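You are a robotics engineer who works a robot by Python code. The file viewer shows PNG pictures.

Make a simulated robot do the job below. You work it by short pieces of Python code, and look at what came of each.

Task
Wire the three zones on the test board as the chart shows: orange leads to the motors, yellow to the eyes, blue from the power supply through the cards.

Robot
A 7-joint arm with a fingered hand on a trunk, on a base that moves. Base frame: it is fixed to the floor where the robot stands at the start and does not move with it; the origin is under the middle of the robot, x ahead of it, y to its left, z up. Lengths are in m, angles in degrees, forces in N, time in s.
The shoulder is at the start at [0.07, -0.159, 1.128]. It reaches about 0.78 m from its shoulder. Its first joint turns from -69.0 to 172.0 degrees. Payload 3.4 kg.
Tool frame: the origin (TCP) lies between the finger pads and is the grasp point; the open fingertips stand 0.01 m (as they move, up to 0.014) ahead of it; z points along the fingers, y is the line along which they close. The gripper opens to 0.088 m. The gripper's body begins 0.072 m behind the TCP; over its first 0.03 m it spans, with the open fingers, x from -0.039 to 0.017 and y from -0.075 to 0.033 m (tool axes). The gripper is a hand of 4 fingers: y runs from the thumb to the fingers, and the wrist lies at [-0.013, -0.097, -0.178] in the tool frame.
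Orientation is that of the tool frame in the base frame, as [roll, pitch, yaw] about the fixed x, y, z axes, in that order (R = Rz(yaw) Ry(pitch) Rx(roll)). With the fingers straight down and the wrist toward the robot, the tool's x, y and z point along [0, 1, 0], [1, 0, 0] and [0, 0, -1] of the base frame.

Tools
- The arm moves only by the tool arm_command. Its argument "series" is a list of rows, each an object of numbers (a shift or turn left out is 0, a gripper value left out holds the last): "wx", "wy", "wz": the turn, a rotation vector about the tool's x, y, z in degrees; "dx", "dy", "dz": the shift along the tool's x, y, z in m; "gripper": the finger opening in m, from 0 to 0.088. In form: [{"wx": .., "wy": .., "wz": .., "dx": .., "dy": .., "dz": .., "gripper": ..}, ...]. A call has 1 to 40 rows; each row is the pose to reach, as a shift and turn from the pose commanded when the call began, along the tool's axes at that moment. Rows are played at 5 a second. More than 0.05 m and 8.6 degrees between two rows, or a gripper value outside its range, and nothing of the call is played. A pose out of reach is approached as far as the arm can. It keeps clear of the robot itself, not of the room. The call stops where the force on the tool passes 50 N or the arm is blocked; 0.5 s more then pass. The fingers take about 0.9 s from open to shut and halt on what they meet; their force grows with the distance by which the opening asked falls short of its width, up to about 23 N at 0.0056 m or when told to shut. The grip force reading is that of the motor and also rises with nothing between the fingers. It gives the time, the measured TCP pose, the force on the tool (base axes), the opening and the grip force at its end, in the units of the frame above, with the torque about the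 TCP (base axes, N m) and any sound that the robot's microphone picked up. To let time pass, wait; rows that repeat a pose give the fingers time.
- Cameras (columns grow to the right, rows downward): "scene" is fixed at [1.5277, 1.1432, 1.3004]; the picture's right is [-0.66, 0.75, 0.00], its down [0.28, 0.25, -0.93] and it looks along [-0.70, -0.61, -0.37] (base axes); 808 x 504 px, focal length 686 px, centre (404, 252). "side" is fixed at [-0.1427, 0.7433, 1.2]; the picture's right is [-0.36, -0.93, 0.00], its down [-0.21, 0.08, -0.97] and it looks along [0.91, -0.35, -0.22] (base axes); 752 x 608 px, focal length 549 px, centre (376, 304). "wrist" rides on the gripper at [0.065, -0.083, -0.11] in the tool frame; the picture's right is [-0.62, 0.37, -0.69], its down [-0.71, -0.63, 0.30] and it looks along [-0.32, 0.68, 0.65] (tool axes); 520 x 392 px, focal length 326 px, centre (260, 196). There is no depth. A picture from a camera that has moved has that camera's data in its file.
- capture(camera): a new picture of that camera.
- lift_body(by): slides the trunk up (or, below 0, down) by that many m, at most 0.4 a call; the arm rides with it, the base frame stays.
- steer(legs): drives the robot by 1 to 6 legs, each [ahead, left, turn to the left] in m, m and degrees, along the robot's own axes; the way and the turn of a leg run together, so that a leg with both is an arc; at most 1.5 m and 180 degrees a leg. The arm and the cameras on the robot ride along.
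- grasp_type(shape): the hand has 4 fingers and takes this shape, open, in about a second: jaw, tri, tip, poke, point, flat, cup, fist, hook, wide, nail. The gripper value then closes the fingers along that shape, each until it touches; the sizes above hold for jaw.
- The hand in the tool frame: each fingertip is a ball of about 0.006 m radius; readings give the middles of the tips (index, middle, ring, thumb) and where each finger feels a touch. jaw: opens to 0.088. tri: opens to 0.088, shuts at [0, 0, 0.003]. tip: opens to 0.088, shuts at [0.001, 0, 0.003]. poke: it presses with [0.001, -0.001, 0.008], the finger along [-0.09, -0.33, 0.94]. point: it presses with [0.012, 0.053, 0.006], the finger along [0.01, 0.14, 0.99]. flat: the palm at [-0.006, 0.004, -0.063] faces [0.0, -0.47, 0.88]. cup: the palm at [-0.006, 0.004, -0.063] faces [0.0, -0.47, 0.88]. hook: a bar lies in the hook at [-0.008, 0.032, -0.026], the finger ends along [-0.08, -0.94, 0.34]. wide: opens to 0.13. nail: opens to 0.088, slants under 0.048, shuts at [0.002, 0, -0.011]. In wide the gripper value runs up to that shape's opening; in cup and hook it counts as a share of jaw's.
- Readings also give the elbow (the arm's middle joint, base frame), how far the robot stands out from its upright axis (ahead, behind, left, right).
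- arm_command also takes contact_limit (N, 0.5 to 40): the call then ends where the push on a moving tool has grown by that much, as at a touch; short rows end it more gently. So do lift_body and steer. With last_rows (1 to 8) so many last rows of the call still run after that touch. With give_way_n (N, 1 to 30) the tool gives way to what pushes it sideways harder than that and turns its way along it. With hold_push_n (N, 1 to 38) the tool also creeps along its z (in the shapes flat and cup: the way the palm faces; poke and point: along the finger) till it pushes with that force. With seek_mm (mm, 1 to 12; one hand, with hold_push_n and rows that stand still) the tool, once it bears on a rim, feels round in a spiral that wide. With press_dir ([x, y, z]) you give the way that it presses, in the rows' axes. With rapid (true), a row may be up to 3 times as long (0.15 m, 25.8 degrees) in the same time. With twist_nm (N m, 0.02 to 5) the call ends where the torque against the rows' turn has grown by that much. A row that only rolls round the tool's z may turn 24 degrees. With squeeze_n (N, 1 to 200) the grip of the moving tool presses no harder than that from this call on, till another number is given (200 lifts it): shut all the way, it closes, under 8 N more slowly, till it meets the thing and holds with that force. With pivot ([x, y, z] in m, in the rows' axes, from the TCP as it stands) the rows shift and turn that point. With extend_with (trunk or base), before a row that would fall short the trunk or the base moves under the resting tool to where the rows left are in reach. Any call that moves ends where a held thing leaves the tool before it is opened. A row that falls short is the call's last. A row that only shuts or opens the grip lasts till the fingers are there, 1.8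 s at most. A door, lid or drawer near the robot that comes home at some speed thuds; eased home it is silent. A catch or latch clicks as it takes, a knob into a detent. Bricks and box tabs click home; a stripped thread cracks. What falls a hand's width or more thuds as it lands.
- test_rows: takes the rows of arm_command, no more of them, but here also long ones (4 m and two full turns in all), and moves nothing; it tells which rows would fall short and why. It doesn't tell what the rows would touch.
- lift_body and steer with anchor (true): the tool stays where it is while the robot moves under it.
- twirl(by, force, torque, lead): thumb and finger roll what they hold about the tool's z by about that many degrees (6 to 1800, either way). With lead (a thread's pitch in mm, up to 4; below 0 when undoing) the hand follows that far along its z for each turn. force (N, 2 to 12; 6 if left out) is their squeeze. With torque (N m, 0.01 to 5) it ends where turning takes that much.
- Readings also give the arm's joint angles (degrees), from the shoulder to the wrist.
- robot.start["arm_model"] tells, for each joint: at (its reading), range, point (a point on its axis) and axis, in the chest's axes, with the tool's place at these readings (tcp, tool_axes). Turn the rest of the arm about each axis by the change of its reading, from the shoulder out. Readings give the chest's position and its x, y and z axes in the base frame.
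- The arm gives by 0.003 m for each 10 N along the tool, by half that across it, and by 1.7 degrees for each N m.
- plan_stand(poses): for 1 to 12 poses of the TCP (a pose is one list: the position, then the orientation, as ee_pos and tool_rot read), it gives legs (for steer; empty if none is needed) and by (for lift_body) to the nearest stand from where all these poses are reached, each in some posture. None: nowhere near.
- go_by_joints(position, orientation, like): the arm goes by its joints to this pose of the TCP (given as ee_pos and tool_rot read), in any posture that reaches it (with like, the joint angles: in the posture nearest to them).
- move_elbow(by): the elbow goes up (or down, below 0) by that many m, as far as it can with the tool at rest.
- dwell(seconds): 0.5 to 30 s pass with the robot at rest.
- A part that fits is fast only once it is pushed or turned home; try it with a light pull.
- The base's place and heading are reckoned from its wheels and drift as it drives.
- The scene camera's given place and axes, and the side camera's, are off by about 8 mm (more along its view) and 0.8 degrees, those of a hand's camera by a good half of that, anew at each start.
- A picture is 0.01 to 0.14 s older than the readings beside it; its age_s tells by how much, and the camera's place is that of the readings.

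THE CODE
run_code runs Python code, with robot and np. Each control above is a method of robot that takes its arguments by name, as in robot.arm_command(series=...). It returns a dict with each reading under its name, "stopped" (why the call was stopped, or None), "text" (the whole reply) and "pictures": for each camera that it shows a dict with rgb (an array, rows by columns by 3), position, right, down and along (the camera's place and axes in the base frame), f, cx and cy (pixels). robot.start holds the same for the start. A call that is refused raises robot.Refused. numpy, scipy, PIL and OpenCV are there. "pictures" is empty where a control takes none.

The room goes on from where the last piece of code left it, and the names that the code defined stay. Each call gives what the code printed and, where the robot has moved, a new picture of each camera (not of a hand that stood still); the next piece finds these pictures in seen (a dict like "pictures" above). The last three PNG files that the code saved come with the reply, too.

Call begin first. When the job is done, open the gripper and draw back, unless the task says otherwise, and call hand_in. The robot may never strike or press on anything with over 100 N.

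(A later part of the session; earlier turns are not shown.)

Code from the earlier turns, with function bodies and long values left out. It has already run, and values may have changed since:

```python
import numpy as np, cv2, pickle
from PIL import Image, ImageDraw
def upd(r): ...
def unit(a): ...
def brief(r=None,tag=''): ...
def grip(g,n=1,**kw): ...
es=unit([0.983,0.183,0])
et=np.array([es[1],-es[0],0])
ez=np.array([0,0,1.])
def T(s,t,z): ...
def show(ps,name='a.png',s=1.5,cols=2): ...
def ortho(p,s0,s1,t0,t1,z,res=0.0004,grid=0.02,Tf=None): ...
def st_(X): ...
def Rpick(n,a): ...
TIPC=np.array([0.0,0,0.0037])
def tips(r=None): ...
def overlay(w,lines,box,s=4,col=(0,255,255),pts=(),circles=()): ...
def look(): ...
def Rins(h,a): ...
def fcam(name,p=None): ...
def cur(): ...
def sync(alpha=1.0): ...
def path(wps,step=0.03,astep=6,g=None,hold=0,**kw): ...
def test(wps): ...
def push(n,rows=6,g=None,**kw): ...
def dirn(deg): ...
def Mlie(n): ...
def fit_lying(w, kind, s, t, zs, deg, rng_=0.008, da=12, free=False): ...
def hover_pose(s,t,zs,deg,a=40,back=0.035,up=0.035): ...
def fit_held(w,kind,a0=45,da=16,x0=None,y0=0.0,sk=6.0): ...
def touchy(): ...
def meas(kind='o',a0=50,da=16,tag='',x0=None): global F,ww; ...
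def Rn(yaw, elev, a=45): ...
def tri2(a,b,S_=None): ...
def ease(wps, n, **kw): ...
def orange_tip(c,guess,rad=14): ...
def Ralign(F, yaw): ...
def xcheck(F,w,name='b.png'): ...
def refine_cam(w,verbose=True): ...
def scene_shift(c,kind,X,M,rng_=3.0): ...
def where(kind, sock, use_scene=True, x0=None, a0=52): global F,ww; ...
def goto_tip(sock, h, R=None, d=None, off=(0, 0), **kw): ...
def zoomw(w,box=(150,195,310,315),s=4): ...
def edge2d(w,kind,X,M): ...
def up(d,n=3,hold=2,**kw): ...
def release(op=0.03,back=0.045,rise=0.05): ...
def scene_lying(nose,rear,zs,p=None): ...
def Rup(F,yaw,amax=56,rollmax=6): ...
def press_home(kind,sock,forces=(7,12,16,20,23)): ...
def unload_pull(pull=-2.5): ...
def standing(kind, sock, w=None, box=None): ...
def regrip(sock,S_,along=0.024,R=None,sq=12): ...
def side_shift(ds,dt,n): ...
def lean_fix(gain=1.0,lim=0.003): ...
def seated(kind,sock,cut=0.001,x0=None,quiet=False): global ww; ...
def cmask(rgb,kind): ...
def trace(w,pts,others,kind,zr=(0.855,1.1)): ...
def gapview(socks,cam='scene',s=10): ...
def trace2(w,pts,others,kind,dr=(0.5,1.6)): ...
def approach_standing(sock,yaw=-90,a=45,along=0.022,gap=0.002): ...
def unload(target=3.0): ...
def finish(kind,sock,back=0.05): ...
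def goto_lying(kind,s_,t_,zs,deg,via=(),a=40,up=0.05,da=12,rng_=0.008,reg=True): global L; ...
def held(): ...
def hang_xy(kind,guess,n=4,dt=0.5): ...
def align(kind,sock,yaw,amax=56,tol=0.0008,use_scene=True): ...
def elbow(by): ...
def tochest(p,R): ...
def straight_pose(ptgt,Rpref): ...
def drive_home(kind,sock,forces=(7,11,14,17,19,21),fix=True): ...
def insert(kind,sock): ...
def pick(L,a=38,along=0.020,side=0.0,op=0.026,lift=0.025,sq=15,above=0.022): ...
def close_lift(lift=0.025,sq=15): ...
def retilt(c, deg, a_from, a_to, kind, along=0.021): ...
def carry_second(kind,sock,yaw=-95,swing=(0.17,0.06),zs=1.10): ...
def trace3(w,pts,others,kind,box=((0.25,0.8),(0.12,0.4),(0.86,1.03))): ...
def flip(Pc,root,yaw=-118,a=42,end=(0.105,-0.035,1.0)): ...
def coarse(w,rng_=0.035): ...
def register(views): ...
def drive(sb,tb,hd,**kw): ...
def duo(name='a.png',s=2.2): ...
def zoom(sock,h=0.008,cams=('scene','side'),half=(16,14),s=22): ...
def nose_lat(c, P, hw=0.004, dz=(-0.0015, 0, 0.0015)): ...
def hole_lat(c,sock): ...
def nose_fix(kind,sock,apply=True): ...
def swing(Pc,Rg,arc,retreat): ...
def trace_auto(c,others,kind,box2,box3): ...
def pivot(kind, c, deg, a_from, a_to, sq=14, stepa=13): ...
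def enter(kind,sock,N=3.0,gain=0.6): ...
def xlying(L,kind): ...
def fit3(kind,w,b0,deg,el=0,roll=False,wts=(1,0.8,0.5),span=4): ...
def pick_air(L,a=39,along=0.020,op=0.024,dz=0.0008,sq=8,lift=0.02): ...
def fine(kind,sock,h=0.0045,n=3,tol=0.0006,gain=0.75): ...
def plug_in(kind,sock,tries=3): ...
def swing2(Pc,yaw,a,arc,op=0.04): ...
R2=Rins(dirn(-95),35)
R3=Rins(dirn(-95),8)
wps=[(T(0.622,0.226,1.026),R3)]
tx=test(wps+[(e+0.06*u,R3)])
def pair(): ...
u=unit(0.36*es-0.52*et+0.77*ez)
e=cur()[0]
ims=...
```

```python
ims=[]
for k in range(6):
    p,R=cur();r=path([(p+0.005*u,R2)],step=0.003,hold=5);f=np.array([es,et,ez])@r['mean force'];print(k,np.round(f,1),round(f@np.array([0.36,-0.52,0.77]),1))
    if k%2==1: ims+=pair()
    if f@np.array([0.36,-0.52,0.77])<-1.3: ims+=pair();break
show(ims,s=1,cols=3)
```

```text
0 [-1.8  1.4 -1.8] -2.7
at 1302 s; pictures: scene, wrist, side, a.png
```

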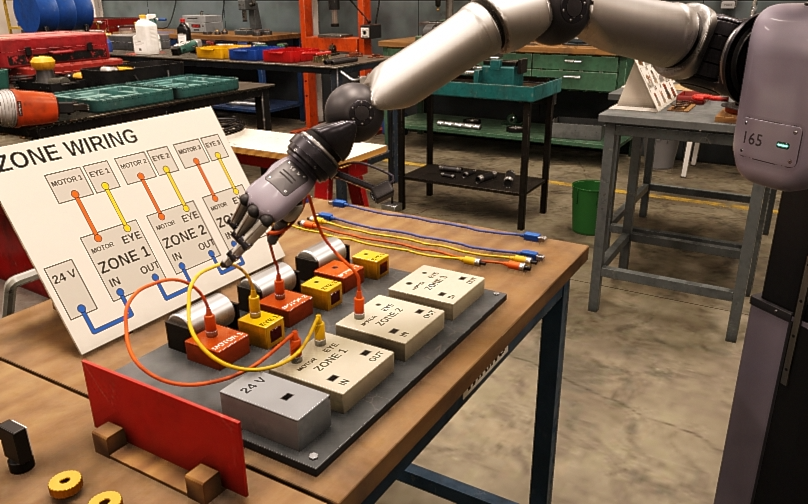

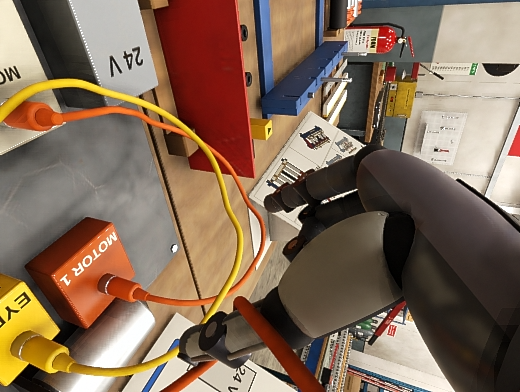

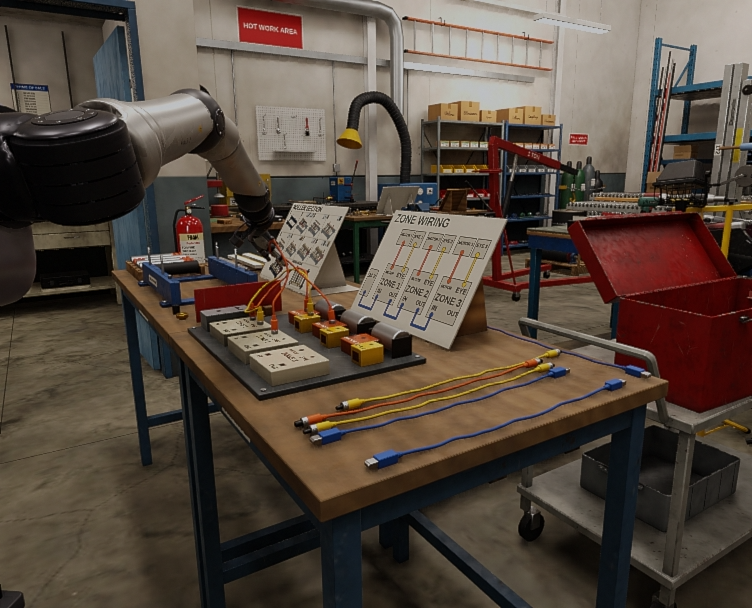

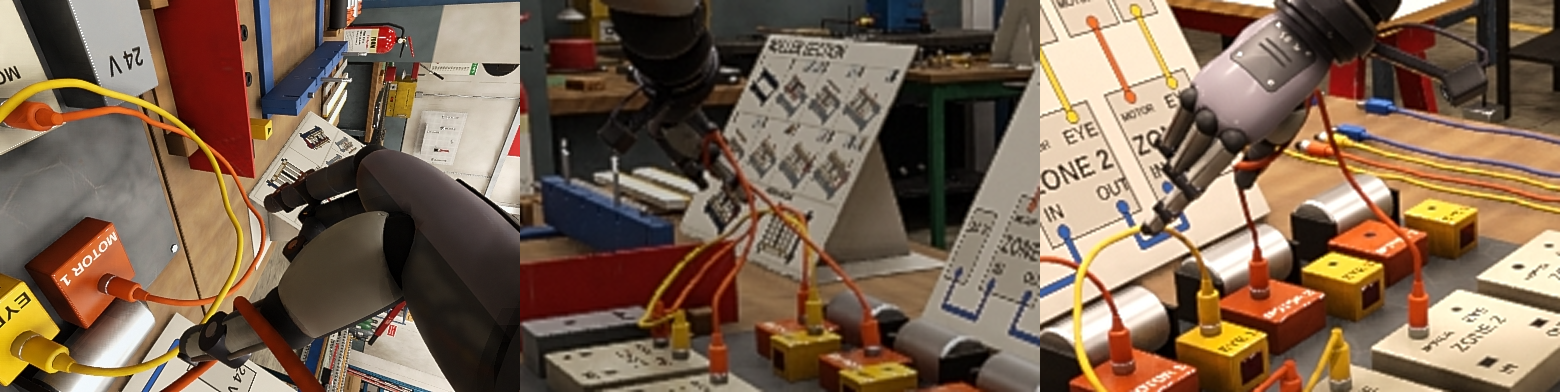

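```python
ims=[];grip(0.085,2)
for b in((0.64,0.218,1.006),(0.595,0.226,1.02),(0.55,0.226,1.022)):
    r=path([(T(*b),R2)],step=0.005,contact_limit=2.0,hold=4);ims+=pair();print(r['stopped'],r.get('mean force'))
    if r['stopped']: break
show(ims,s=1,cols=3);Image.fromarray(gapview(['M1','M2','cM2'],s=8)).save('b.png')
```

```text
None [0.02, 0.08, -0.1]
None [0.16, -0.13, 0.33]
None [-0.15, 0.04, 0.22]
at 1316 s; pictures: scene, wrist, side, a.png, b.png
```

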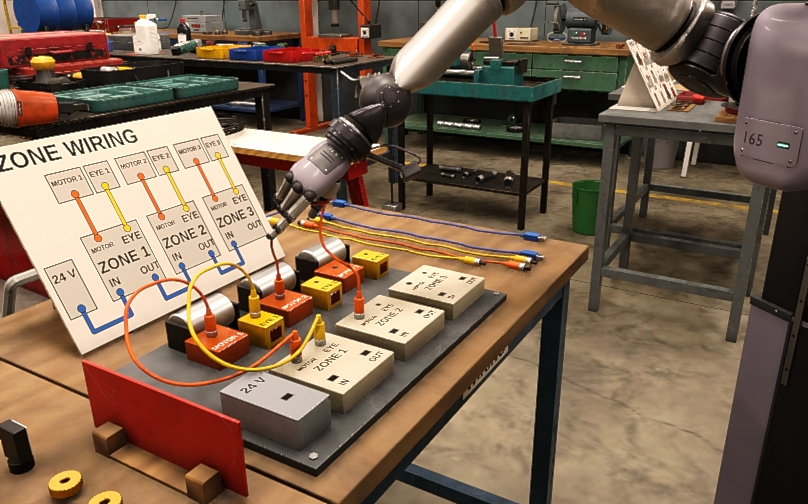

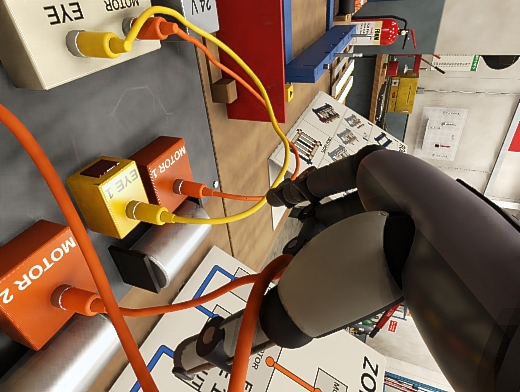

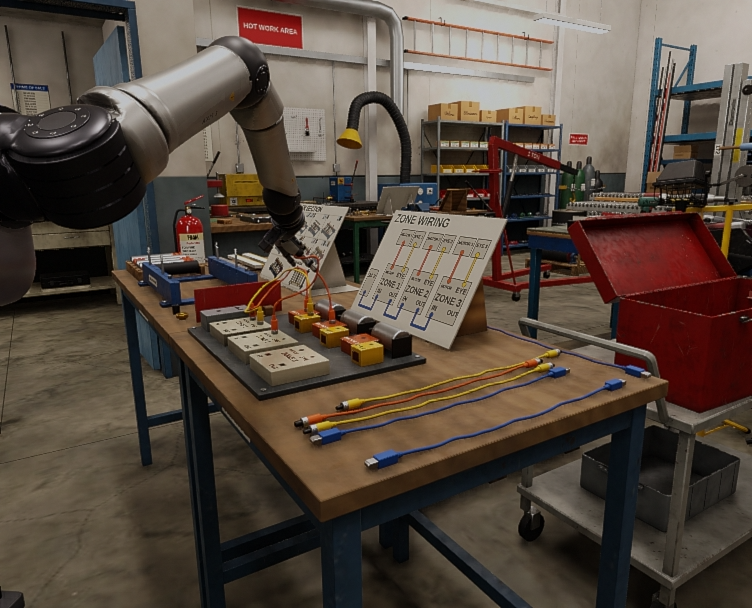

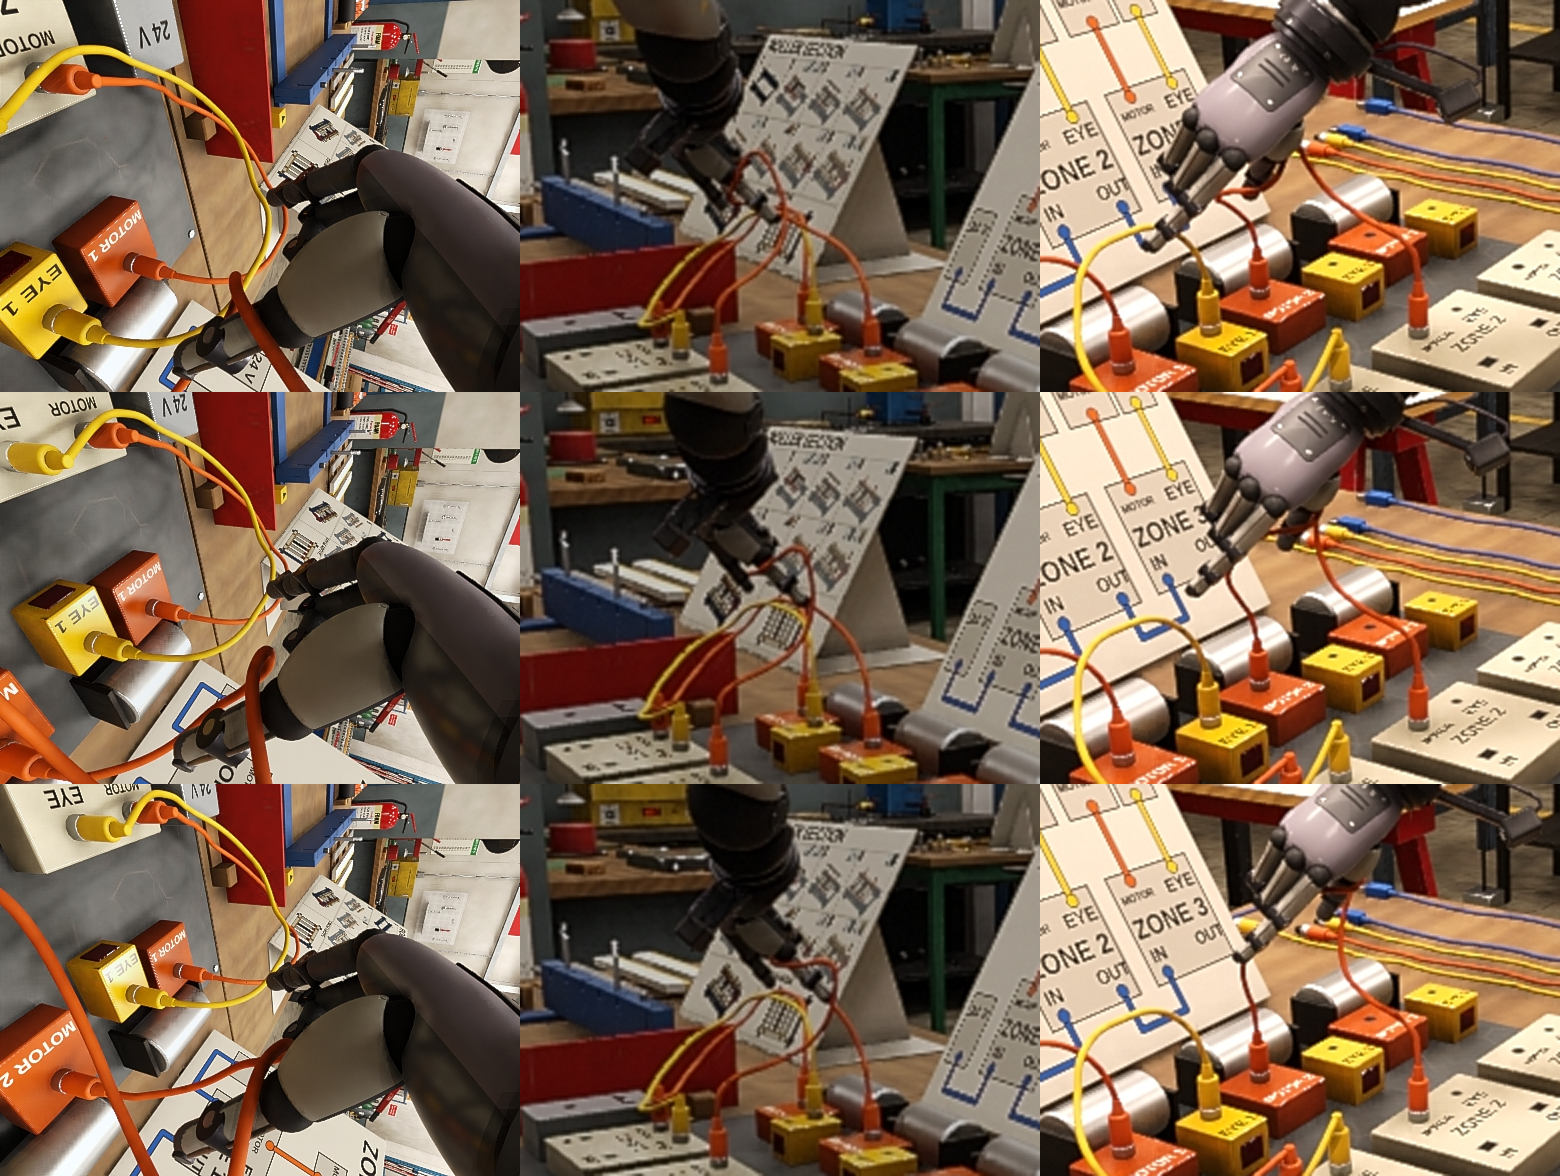

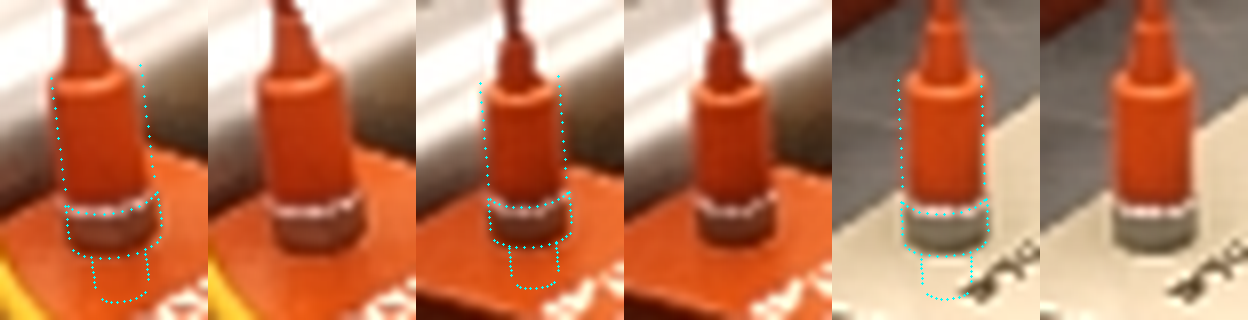

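```python
ims=[];u2=unit(0.25*es-0.42*et+0.87*ez)
for k in range(6):
    p,R=cur();r=path([(p+0.009*u2,R2)],step=0.003,contact_limit=1.6,hold=4);f=np.array([es,et,ez])@r.get('mean force',r['contact_force']);print(k,np.round(f,1),r['stopped'])
    if k%2==1 or r['stopped'] or f[2]<-1: ims+=pair()
    if r['stopped'] or f[2]<-1: break
show(ims,s=1,cols=3)
```

```text
0 [-0.2  0.1  0.3] None
1 [-0.1 -0.1  0.2] None
2 [0.1 0.3 0. ] None
3 [ 0.  -0.2 -0. ] None
4 [-0.   0.2  0.1] None
5 [-0.2 -0.  -0.5] None
at 1326 s; pictures: scene, wrist, side, a.png
```

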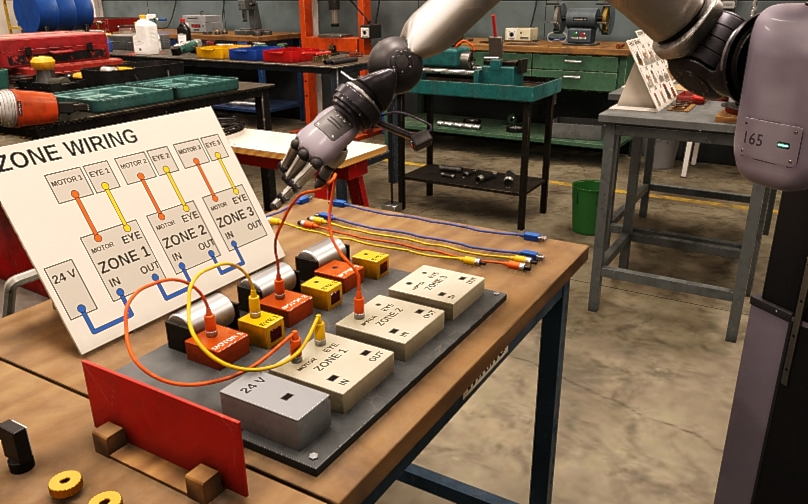

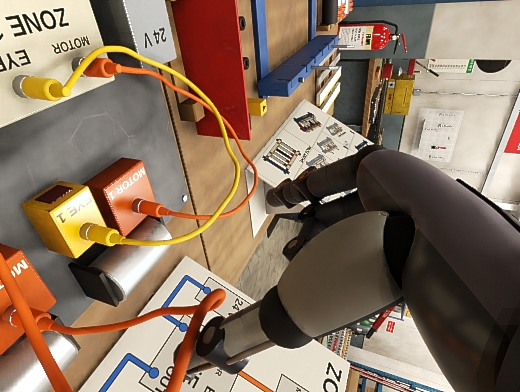

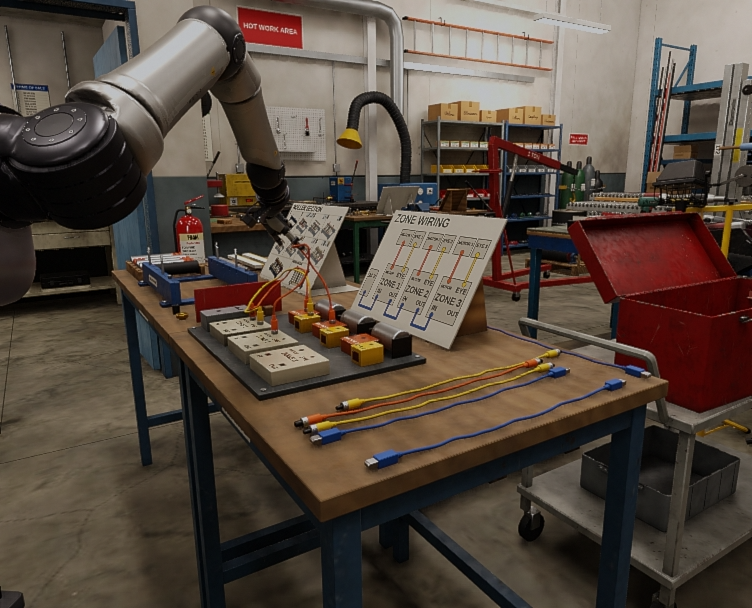

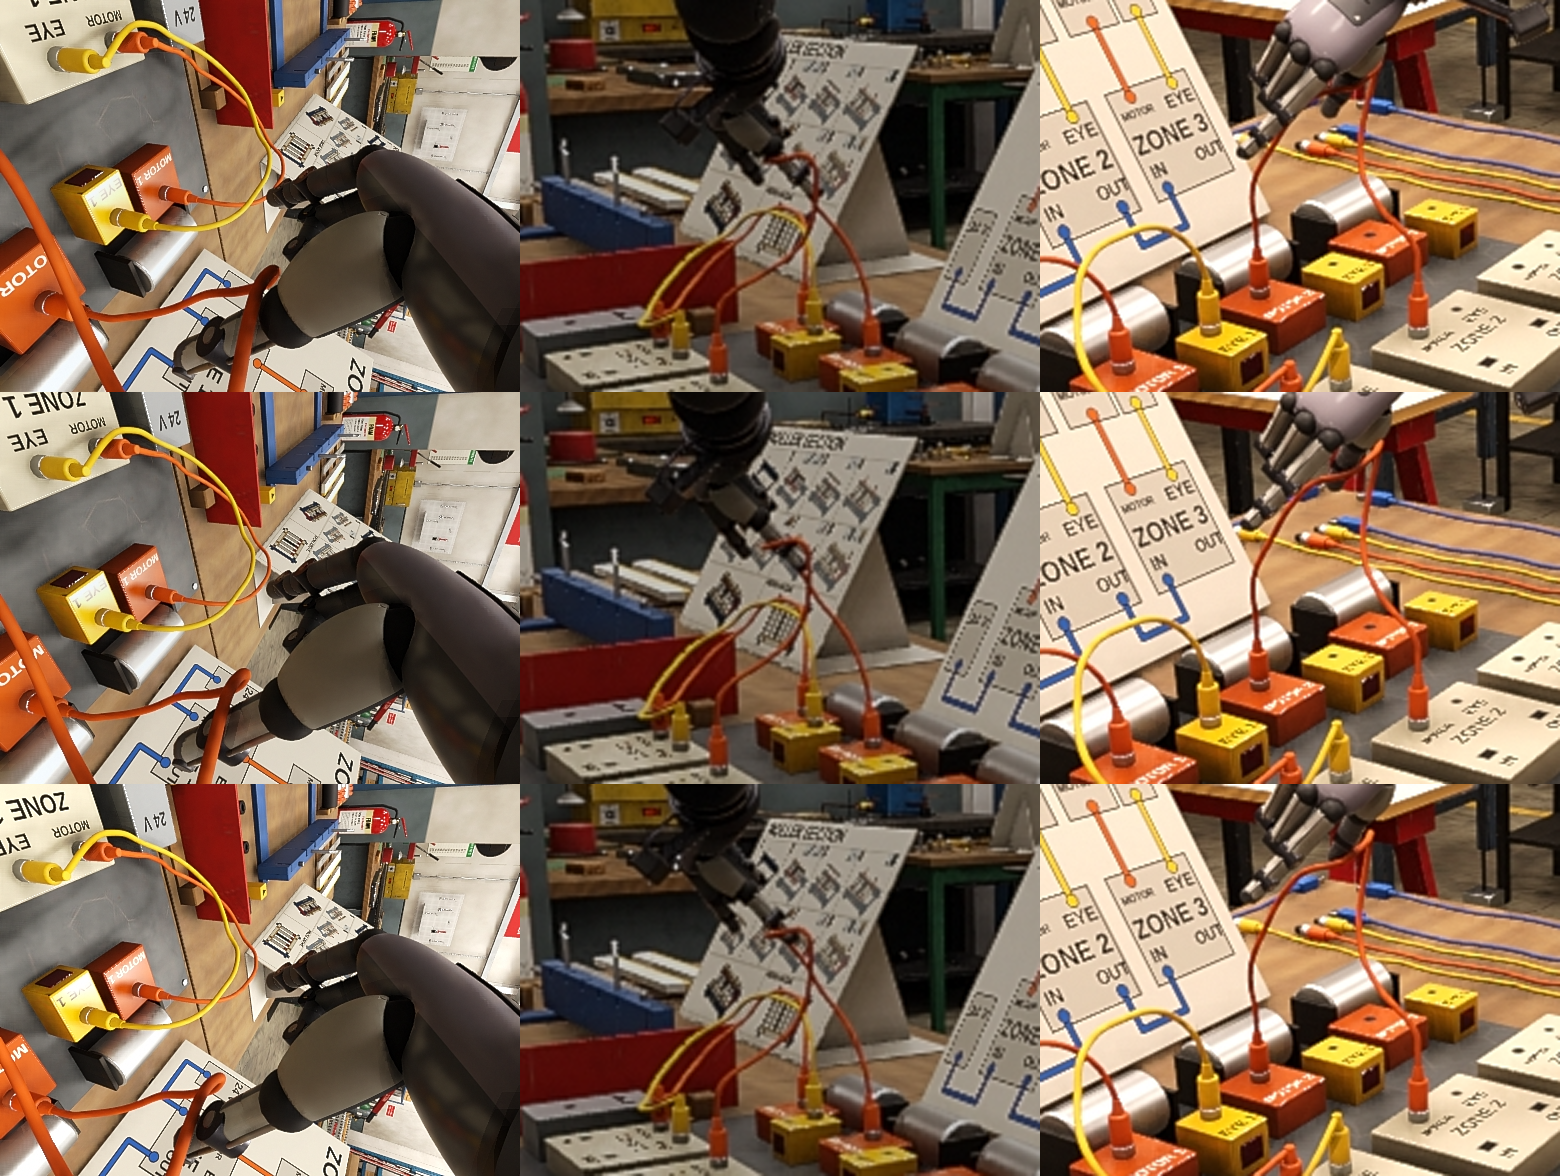

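```python
ims=[]
for k in range(4):
    p,R=cur();r=path([(p+0.01*u2,R2)],step=0.003,contact_limit=1.6,hold=4);f=np.array([es,et,ez])@r.get('mean force',r['contact_force']);print(k,np.round(f,1),r['stopped'])
    if k%2==1 or r['stopped'] or f[2]<-1: ims+=pair()
    if r['stopped'] or f[2]<-1: break
show(ims,s=1,cols=3)
```

```text
0 [-0.1 -0.1  0.2] None
1 [-0.2  0.1 -0. ] None
2 [-0.2 -0.1 -0. ] None
3 [-0.2  0.2 -0.2] None
at 1334 s; pictures: scene, wrist, side, a.png
```

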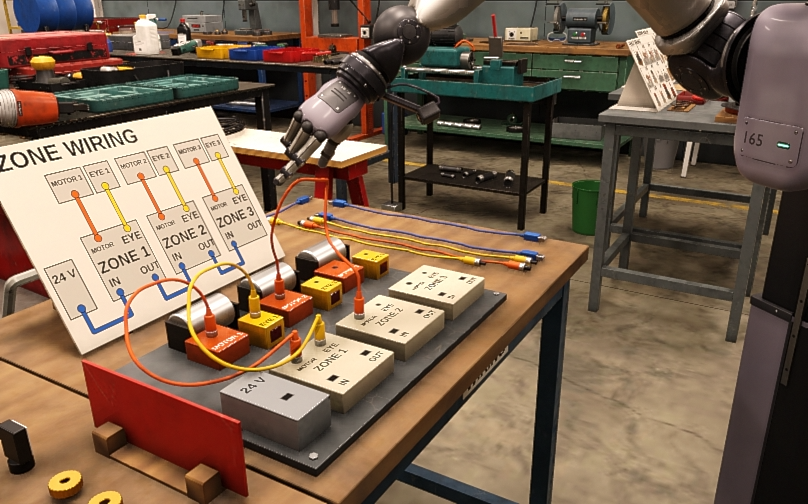

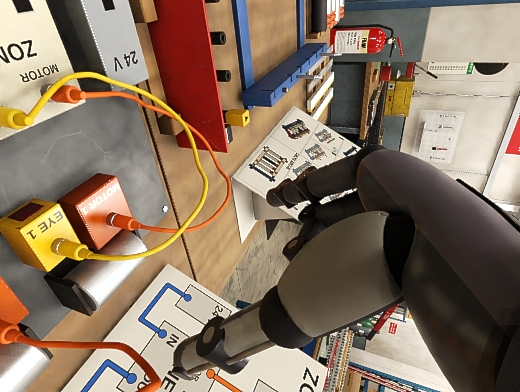

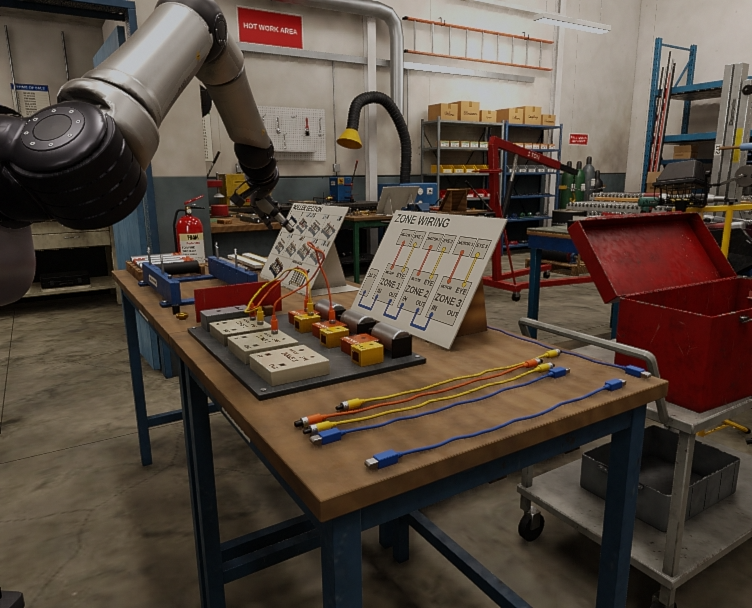

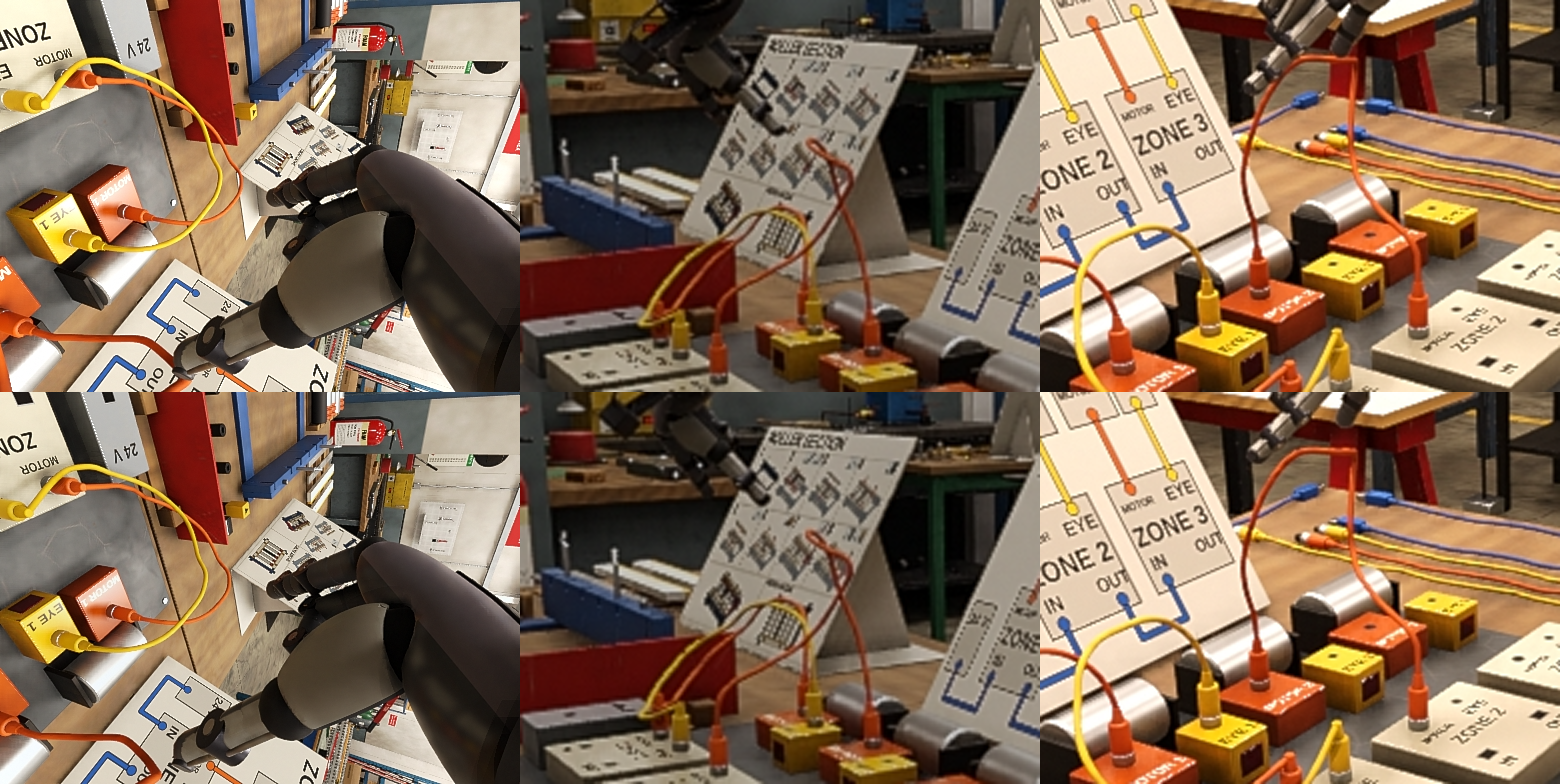

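```python
grip(0.02);p,R=cur();path([(T(0.50,0.10,1.13),R2),(T(0.41,0.10,1.08),R2)],hold=3)
w=refine_cam(look());c=fcam('scene');d=fcam('side');Image.fromarray(overlay(w,[],(0,0,520,392),2)).save('b.png')
trace3(c,[(357,273),(345,260),(333,246),(326,230),(326,205),(326,181),(315,180),(300,181),(285,195),(276,220),(274,240),(278,265)],[d,w],'o',box=((0.40,0.62),(0.12,0.34),(0.93,1.1)))
```

```text
reg ['tZ2', 'tO2', 'OUT2'] shift [ 0.8 -0.9  0.1] rms 0.09
(357, 273) [([0.519, 0.147, 0.954], 5)] 0.0
(345, 260) [([0.542, 0.149, 0.981], 11), ([0.525, 0.161, 0.972], 1), ([0.516, 0.168, 0.968], 3), ([0.477, 0.196, 0.949], 8), ([0.461, 0.209, 0.941], 5)] 0.0
(333, 246) [([0.506, 0.194, 0.98], 3)] 0.2
(326, 230) [([0.495, 0.214, 0.997], 4)] 0.5
(326, 205) [([0.498, 0.21, 1.035], 3), ([0.469, 0.232, 1.024], 5)] 6.0
(326, 181) [([0.463, 0.234, 1.057], 4)] 3.6
(315, 180) [([0.497, 0.227, 1.068], 4), ([0.433, 0.278, 1.046], 5)] 6.0
(300, 181) [([0.522, 0.233, 1.071], 7), ([0.441, 0.3, 1.044], 5)] 6.0
(285, 195) [([0.535, 0.25, 1.053], 3)] 3.8
(276, 220) [([0.542, 0.262, 1.017], 4)] 0.1
(274, 240) [([0.538, 0.273, 0.985], 2)] 0.0
(278, 265) [([0.528, 0.278, 0.943], 3)] 0.1
at 1338 s; pictures: scene, wrist, side, b.png
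```

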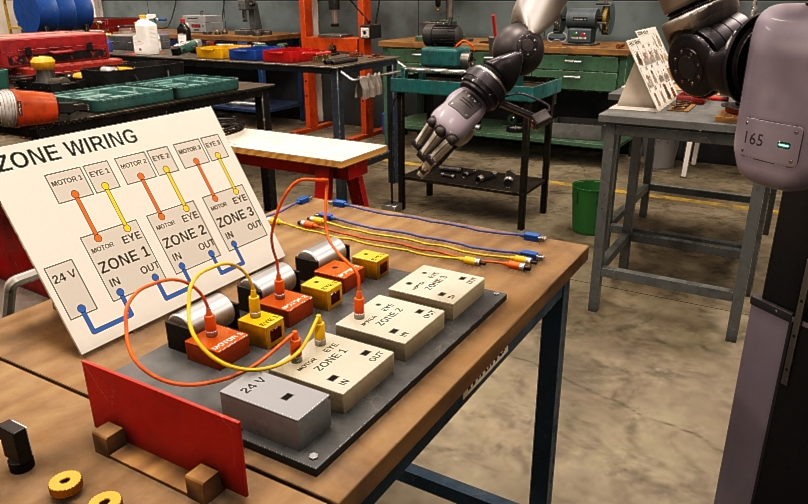

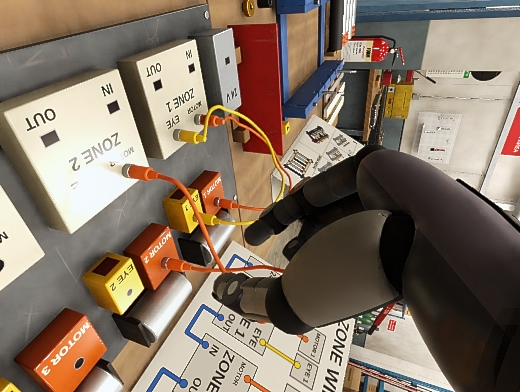

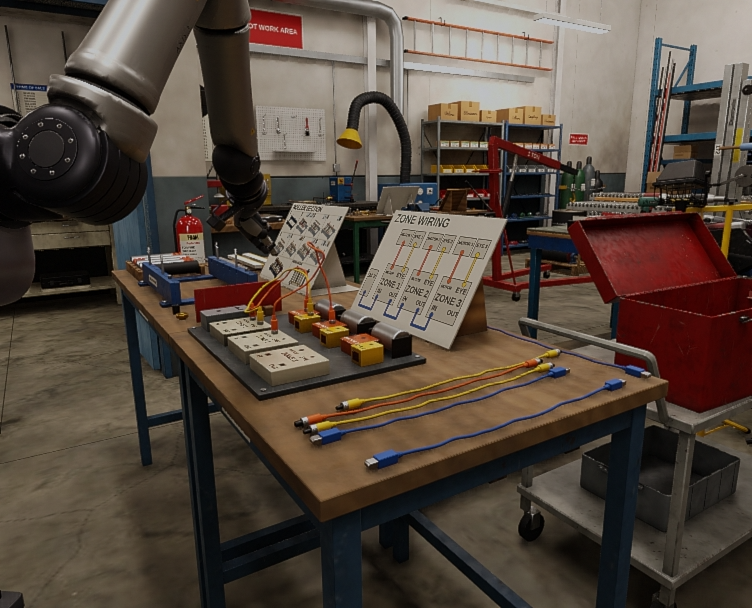

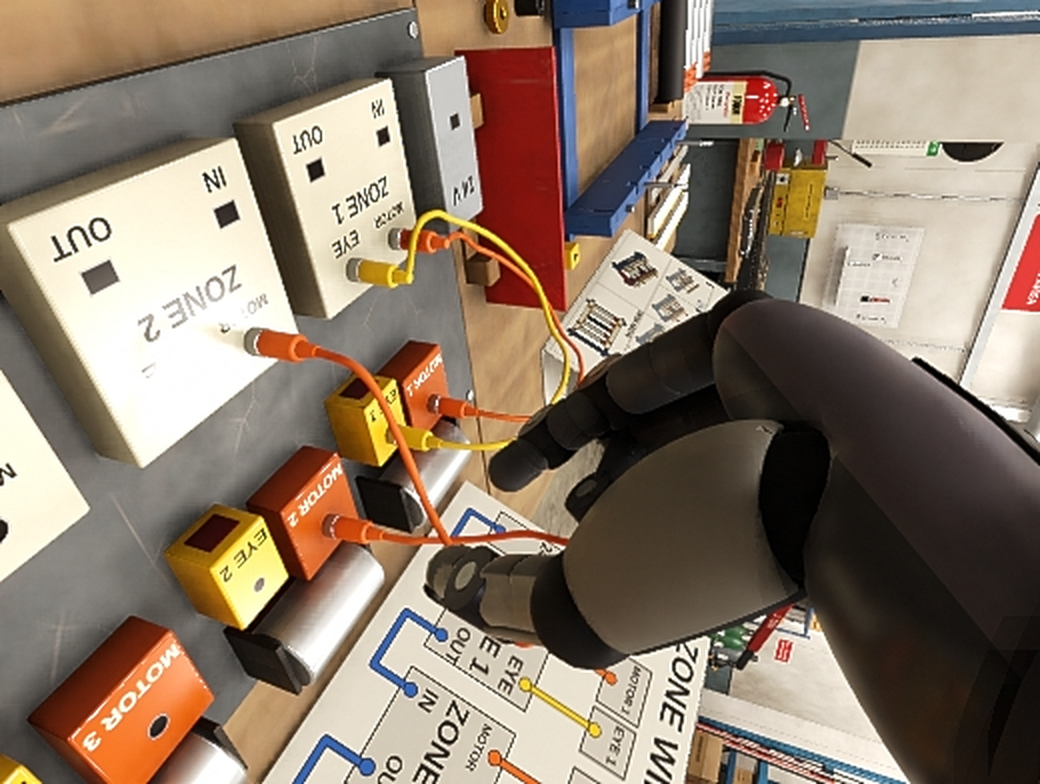

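```python
via=[(T(0.33,0.13,1.08),Rn(-90,-50,45)),(T(0.22,0.17,1.0),Rn(-90,-15,45))]
L=goto_lying('y',0.184,0.132,0.85,-91,via=via,a=45,da=8,rng_=0.006)
if L: show([L['im']],s=1);print(st_(L['X']),L['score']);brief()
```

```text
reg ['tE3', 'tZ3', 'tO3', 'bM3', 'cM3', 'cE3', 'OUT3', 'E3'] shift [-0.   0.1  0.6] rms 0.24
lying [182.8 134.5 -92.    1.4  -0.    0. ] score 86
[0.1823 0.1185 0.8575] 85.74988236926693
 p [0.6429, 0.4772, 0.9081] [179.7, -44.9, 105.0] F [0.0, 0.6, -0.3] w 0.0203 0.1 q [95, 59, 2, 46, 29, -92, -89]  {'mean force': [0.36, -0.31, -0.09]}
at 1342 s; pictures: scene, wrist, side, a.png
```

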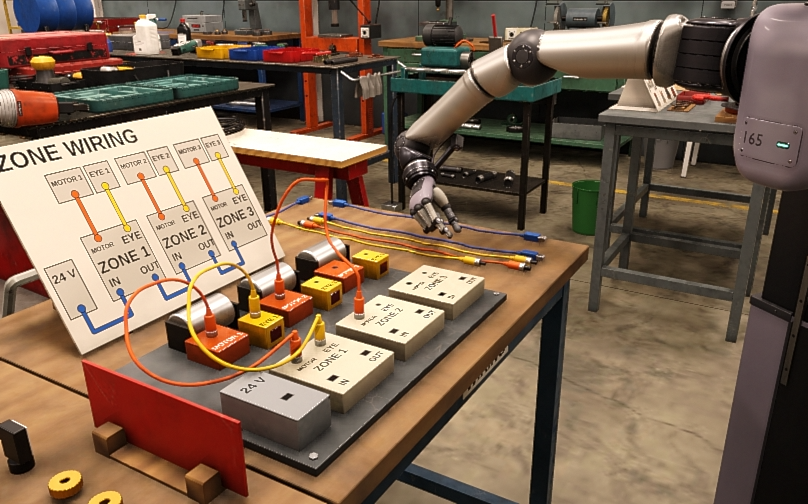

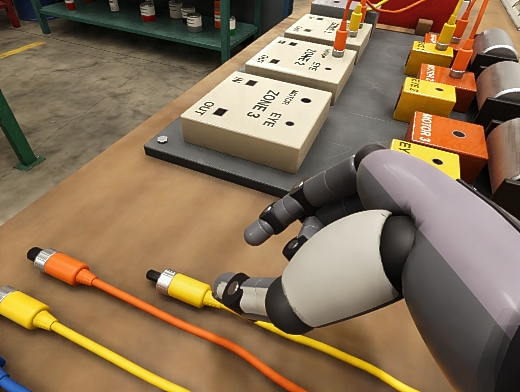

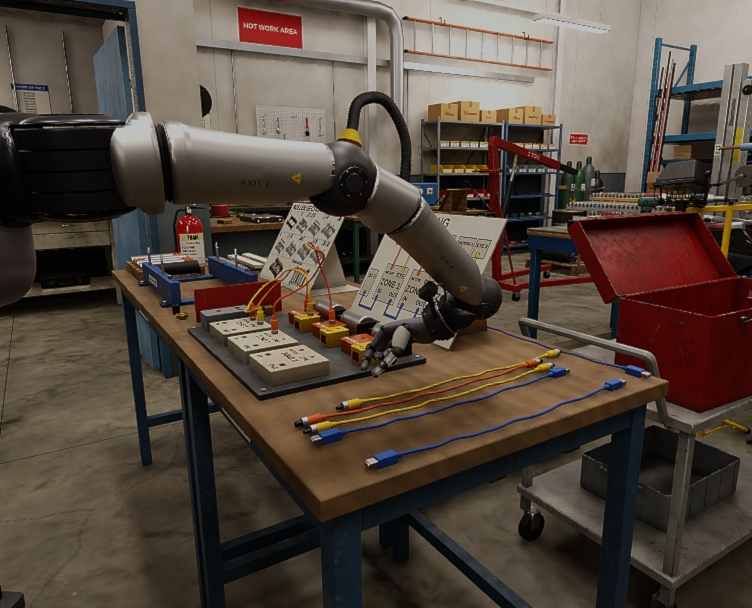

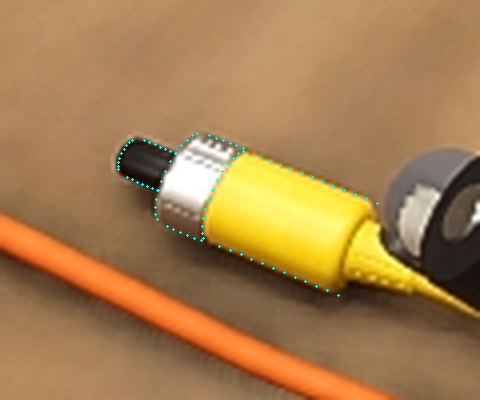

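```python
w=refine_cam(look());Image.fromarray(ortho(w,0.13,0.23,0.09,0.19,0.8525,res=0.00014,grid=0.01)).save('a.png')
for a_ in(37,40,43):
    R=Rpick(dirn(-92),a_);cc=L['X']-0.021*L['n'];print(a_,test([(cc-R@TIPC+0.022*ez,R),(cc-R@TIPC,R)])[:200])
```

```text
reg ['tE3', 'tZ3', 'tO3', 'bM3', 'cM3', 'cE3', 'OUT3', 'E3'] shift [-0.   0.1  0.6] rms 0.24
37 ok
40 ok
43 ok
at 1342 s; pictures: scene, wrist, side, a.png
```

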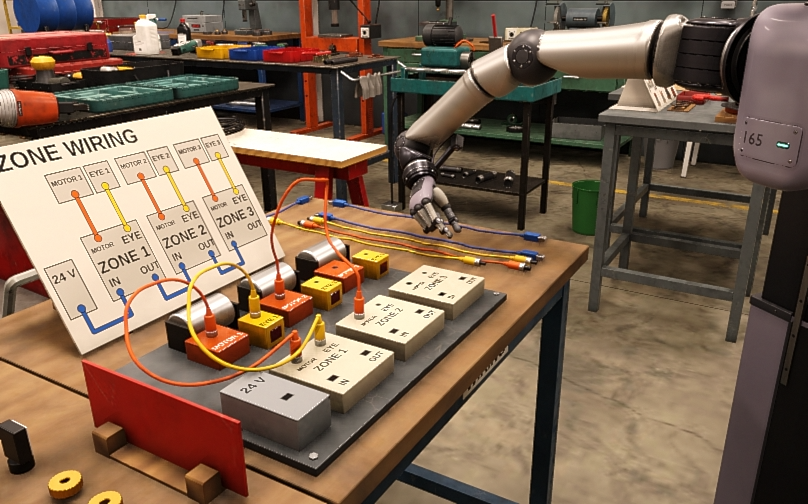

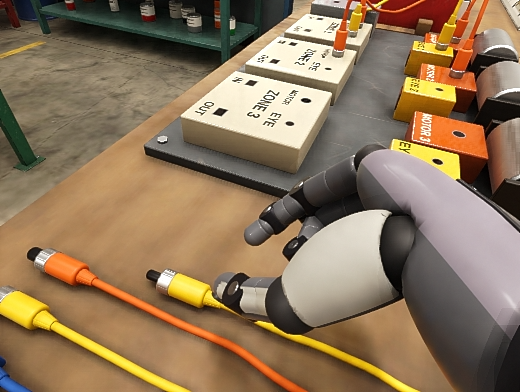

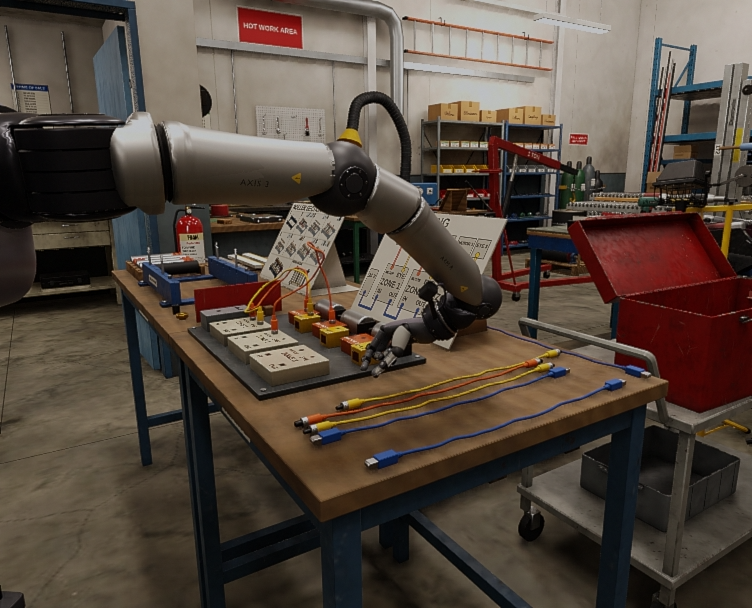

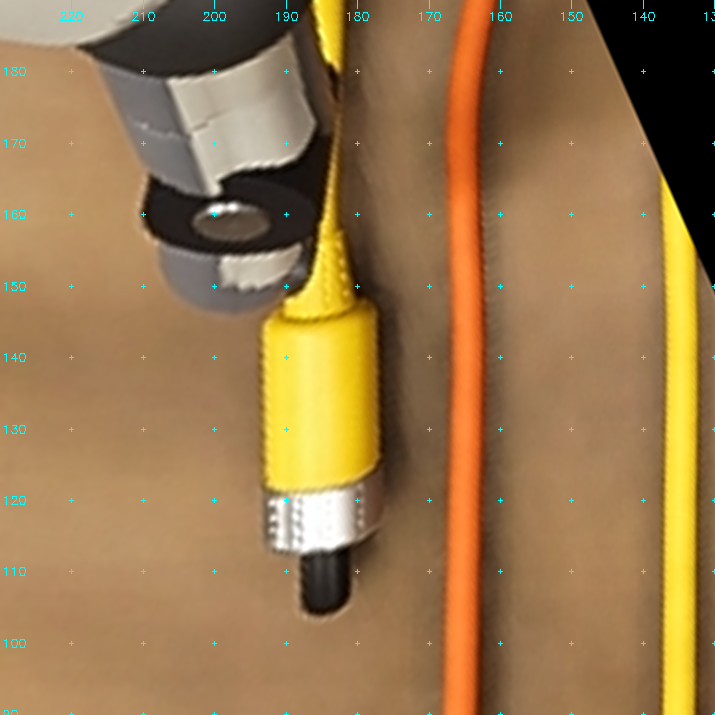

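```python
def pick_slide(L,a=38,along=0.021,side0=0.008,back=0.027,op=0.022,sq=13,lift=0.025,side1=-0.001):
    n=unit(L['n']*[1,1,0]);R=Rpick(n,a);c=L['X']-along*L['n'];y=R[:,1];P=lambda b,s,h:(c-b*n+s*y+h*ez-R@TIPC,R)
    tx=test([P(back,side0,0.022),P(back,side0,0),P(0,0,0)])
    if tx!='ok': print(tx);return False
    grip(op);path([P(back,side0,0.022)],step=0.012);r=path([P(back,side0,0.001)],step=0.004,contact_limit=4,hold=2);print(r['stopped'],np.round(tips()[[0,3]]-st_(c),4))
    if tips()[[0,3],2].mean()-st_(c)[2]>0.003: return False
    r=path([P(back,side1,0.0005),P(0,side1,0.0005),P(0,0,0.0005)],step=0.003,contact_limit=5,hold=1);print(r['stopped'])
    if r['stopped']: return False
    r=push(3,7);print('down',np.round(tips()[[0,3]]-st_(c),4),r.get('mean force'))
    return close_lift(lift,sq)
ok=pick_slide(L);print(ok)
if ok: meas('y',a0=42)
```

```text
would fall short: row 2 (row 2: the arm is stretched; short by 0.021 m and 0.0 degrees; another posture of the arm reaches the last pose; with extend_with the robot looks for a place from which the rows are in reach)

False
at 1342 s; pictures: scene, wrist, side
```

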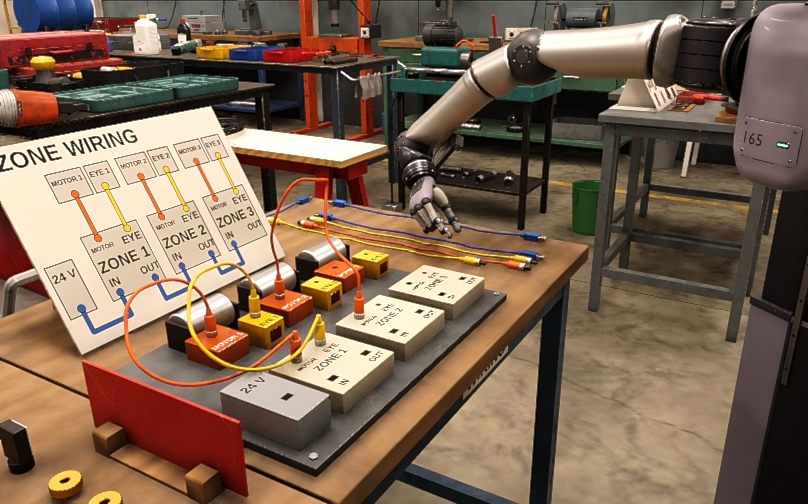

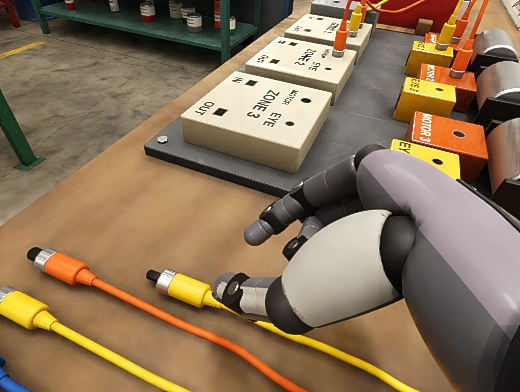

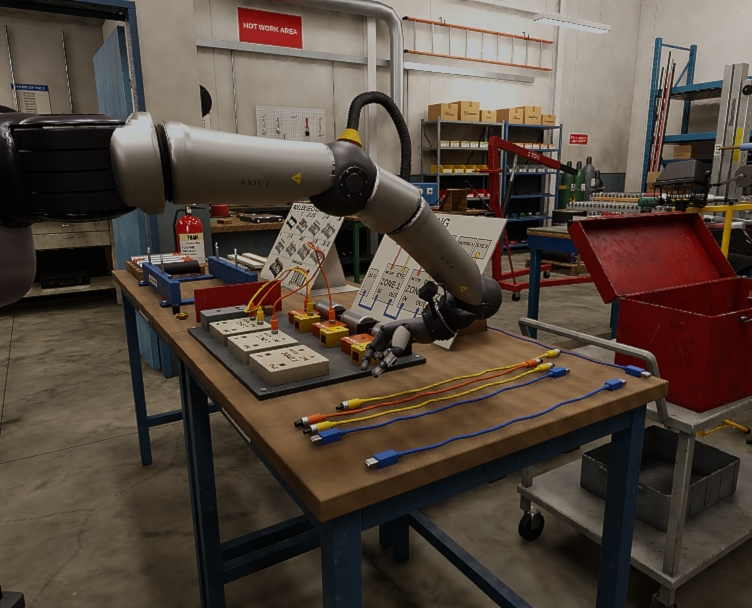

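```python
r=upd(robot.lift_body(by=-0.08,anchor=True));sync();print(st_(cur()[0]),r['stopped'])
L=fit_lying(refine_cam(look()),'y',0.1828,0.1345,0.85,-92,rng_=0.004,da=5)
ok=pick_slide(L);print(ok)
if ok: meas('y',a0=42)
```

```text
[0.1847 0.1738 0.9088] None
 reg ['tE3', 'tZ3', 'tO3', 'bM3', 'cM3', 'cE3', 'OUT3', 'E3'] shift [-0.2 -0.6 -0.8] rms 0.24
lying [182.7 134.6 -92.2   1.1   0.   -0.1] score 85
None [[ 0.0255  0.0263  0.0018]
 [-0.0082  0.0277  0.0017]]
None
down [[ 0.0158  0.0003 -0.0008]
 [-0.021   0.0003 -0.0003]] [-0.23, -0.27, 2.57]
lifted 0.0006 6.0 [[0.0012, 0.0034, 0.0043], None, None, [-0.0005, -0.0048, 0.0043]]
False
at 1357 s; pictures: scene, wrist, side
```

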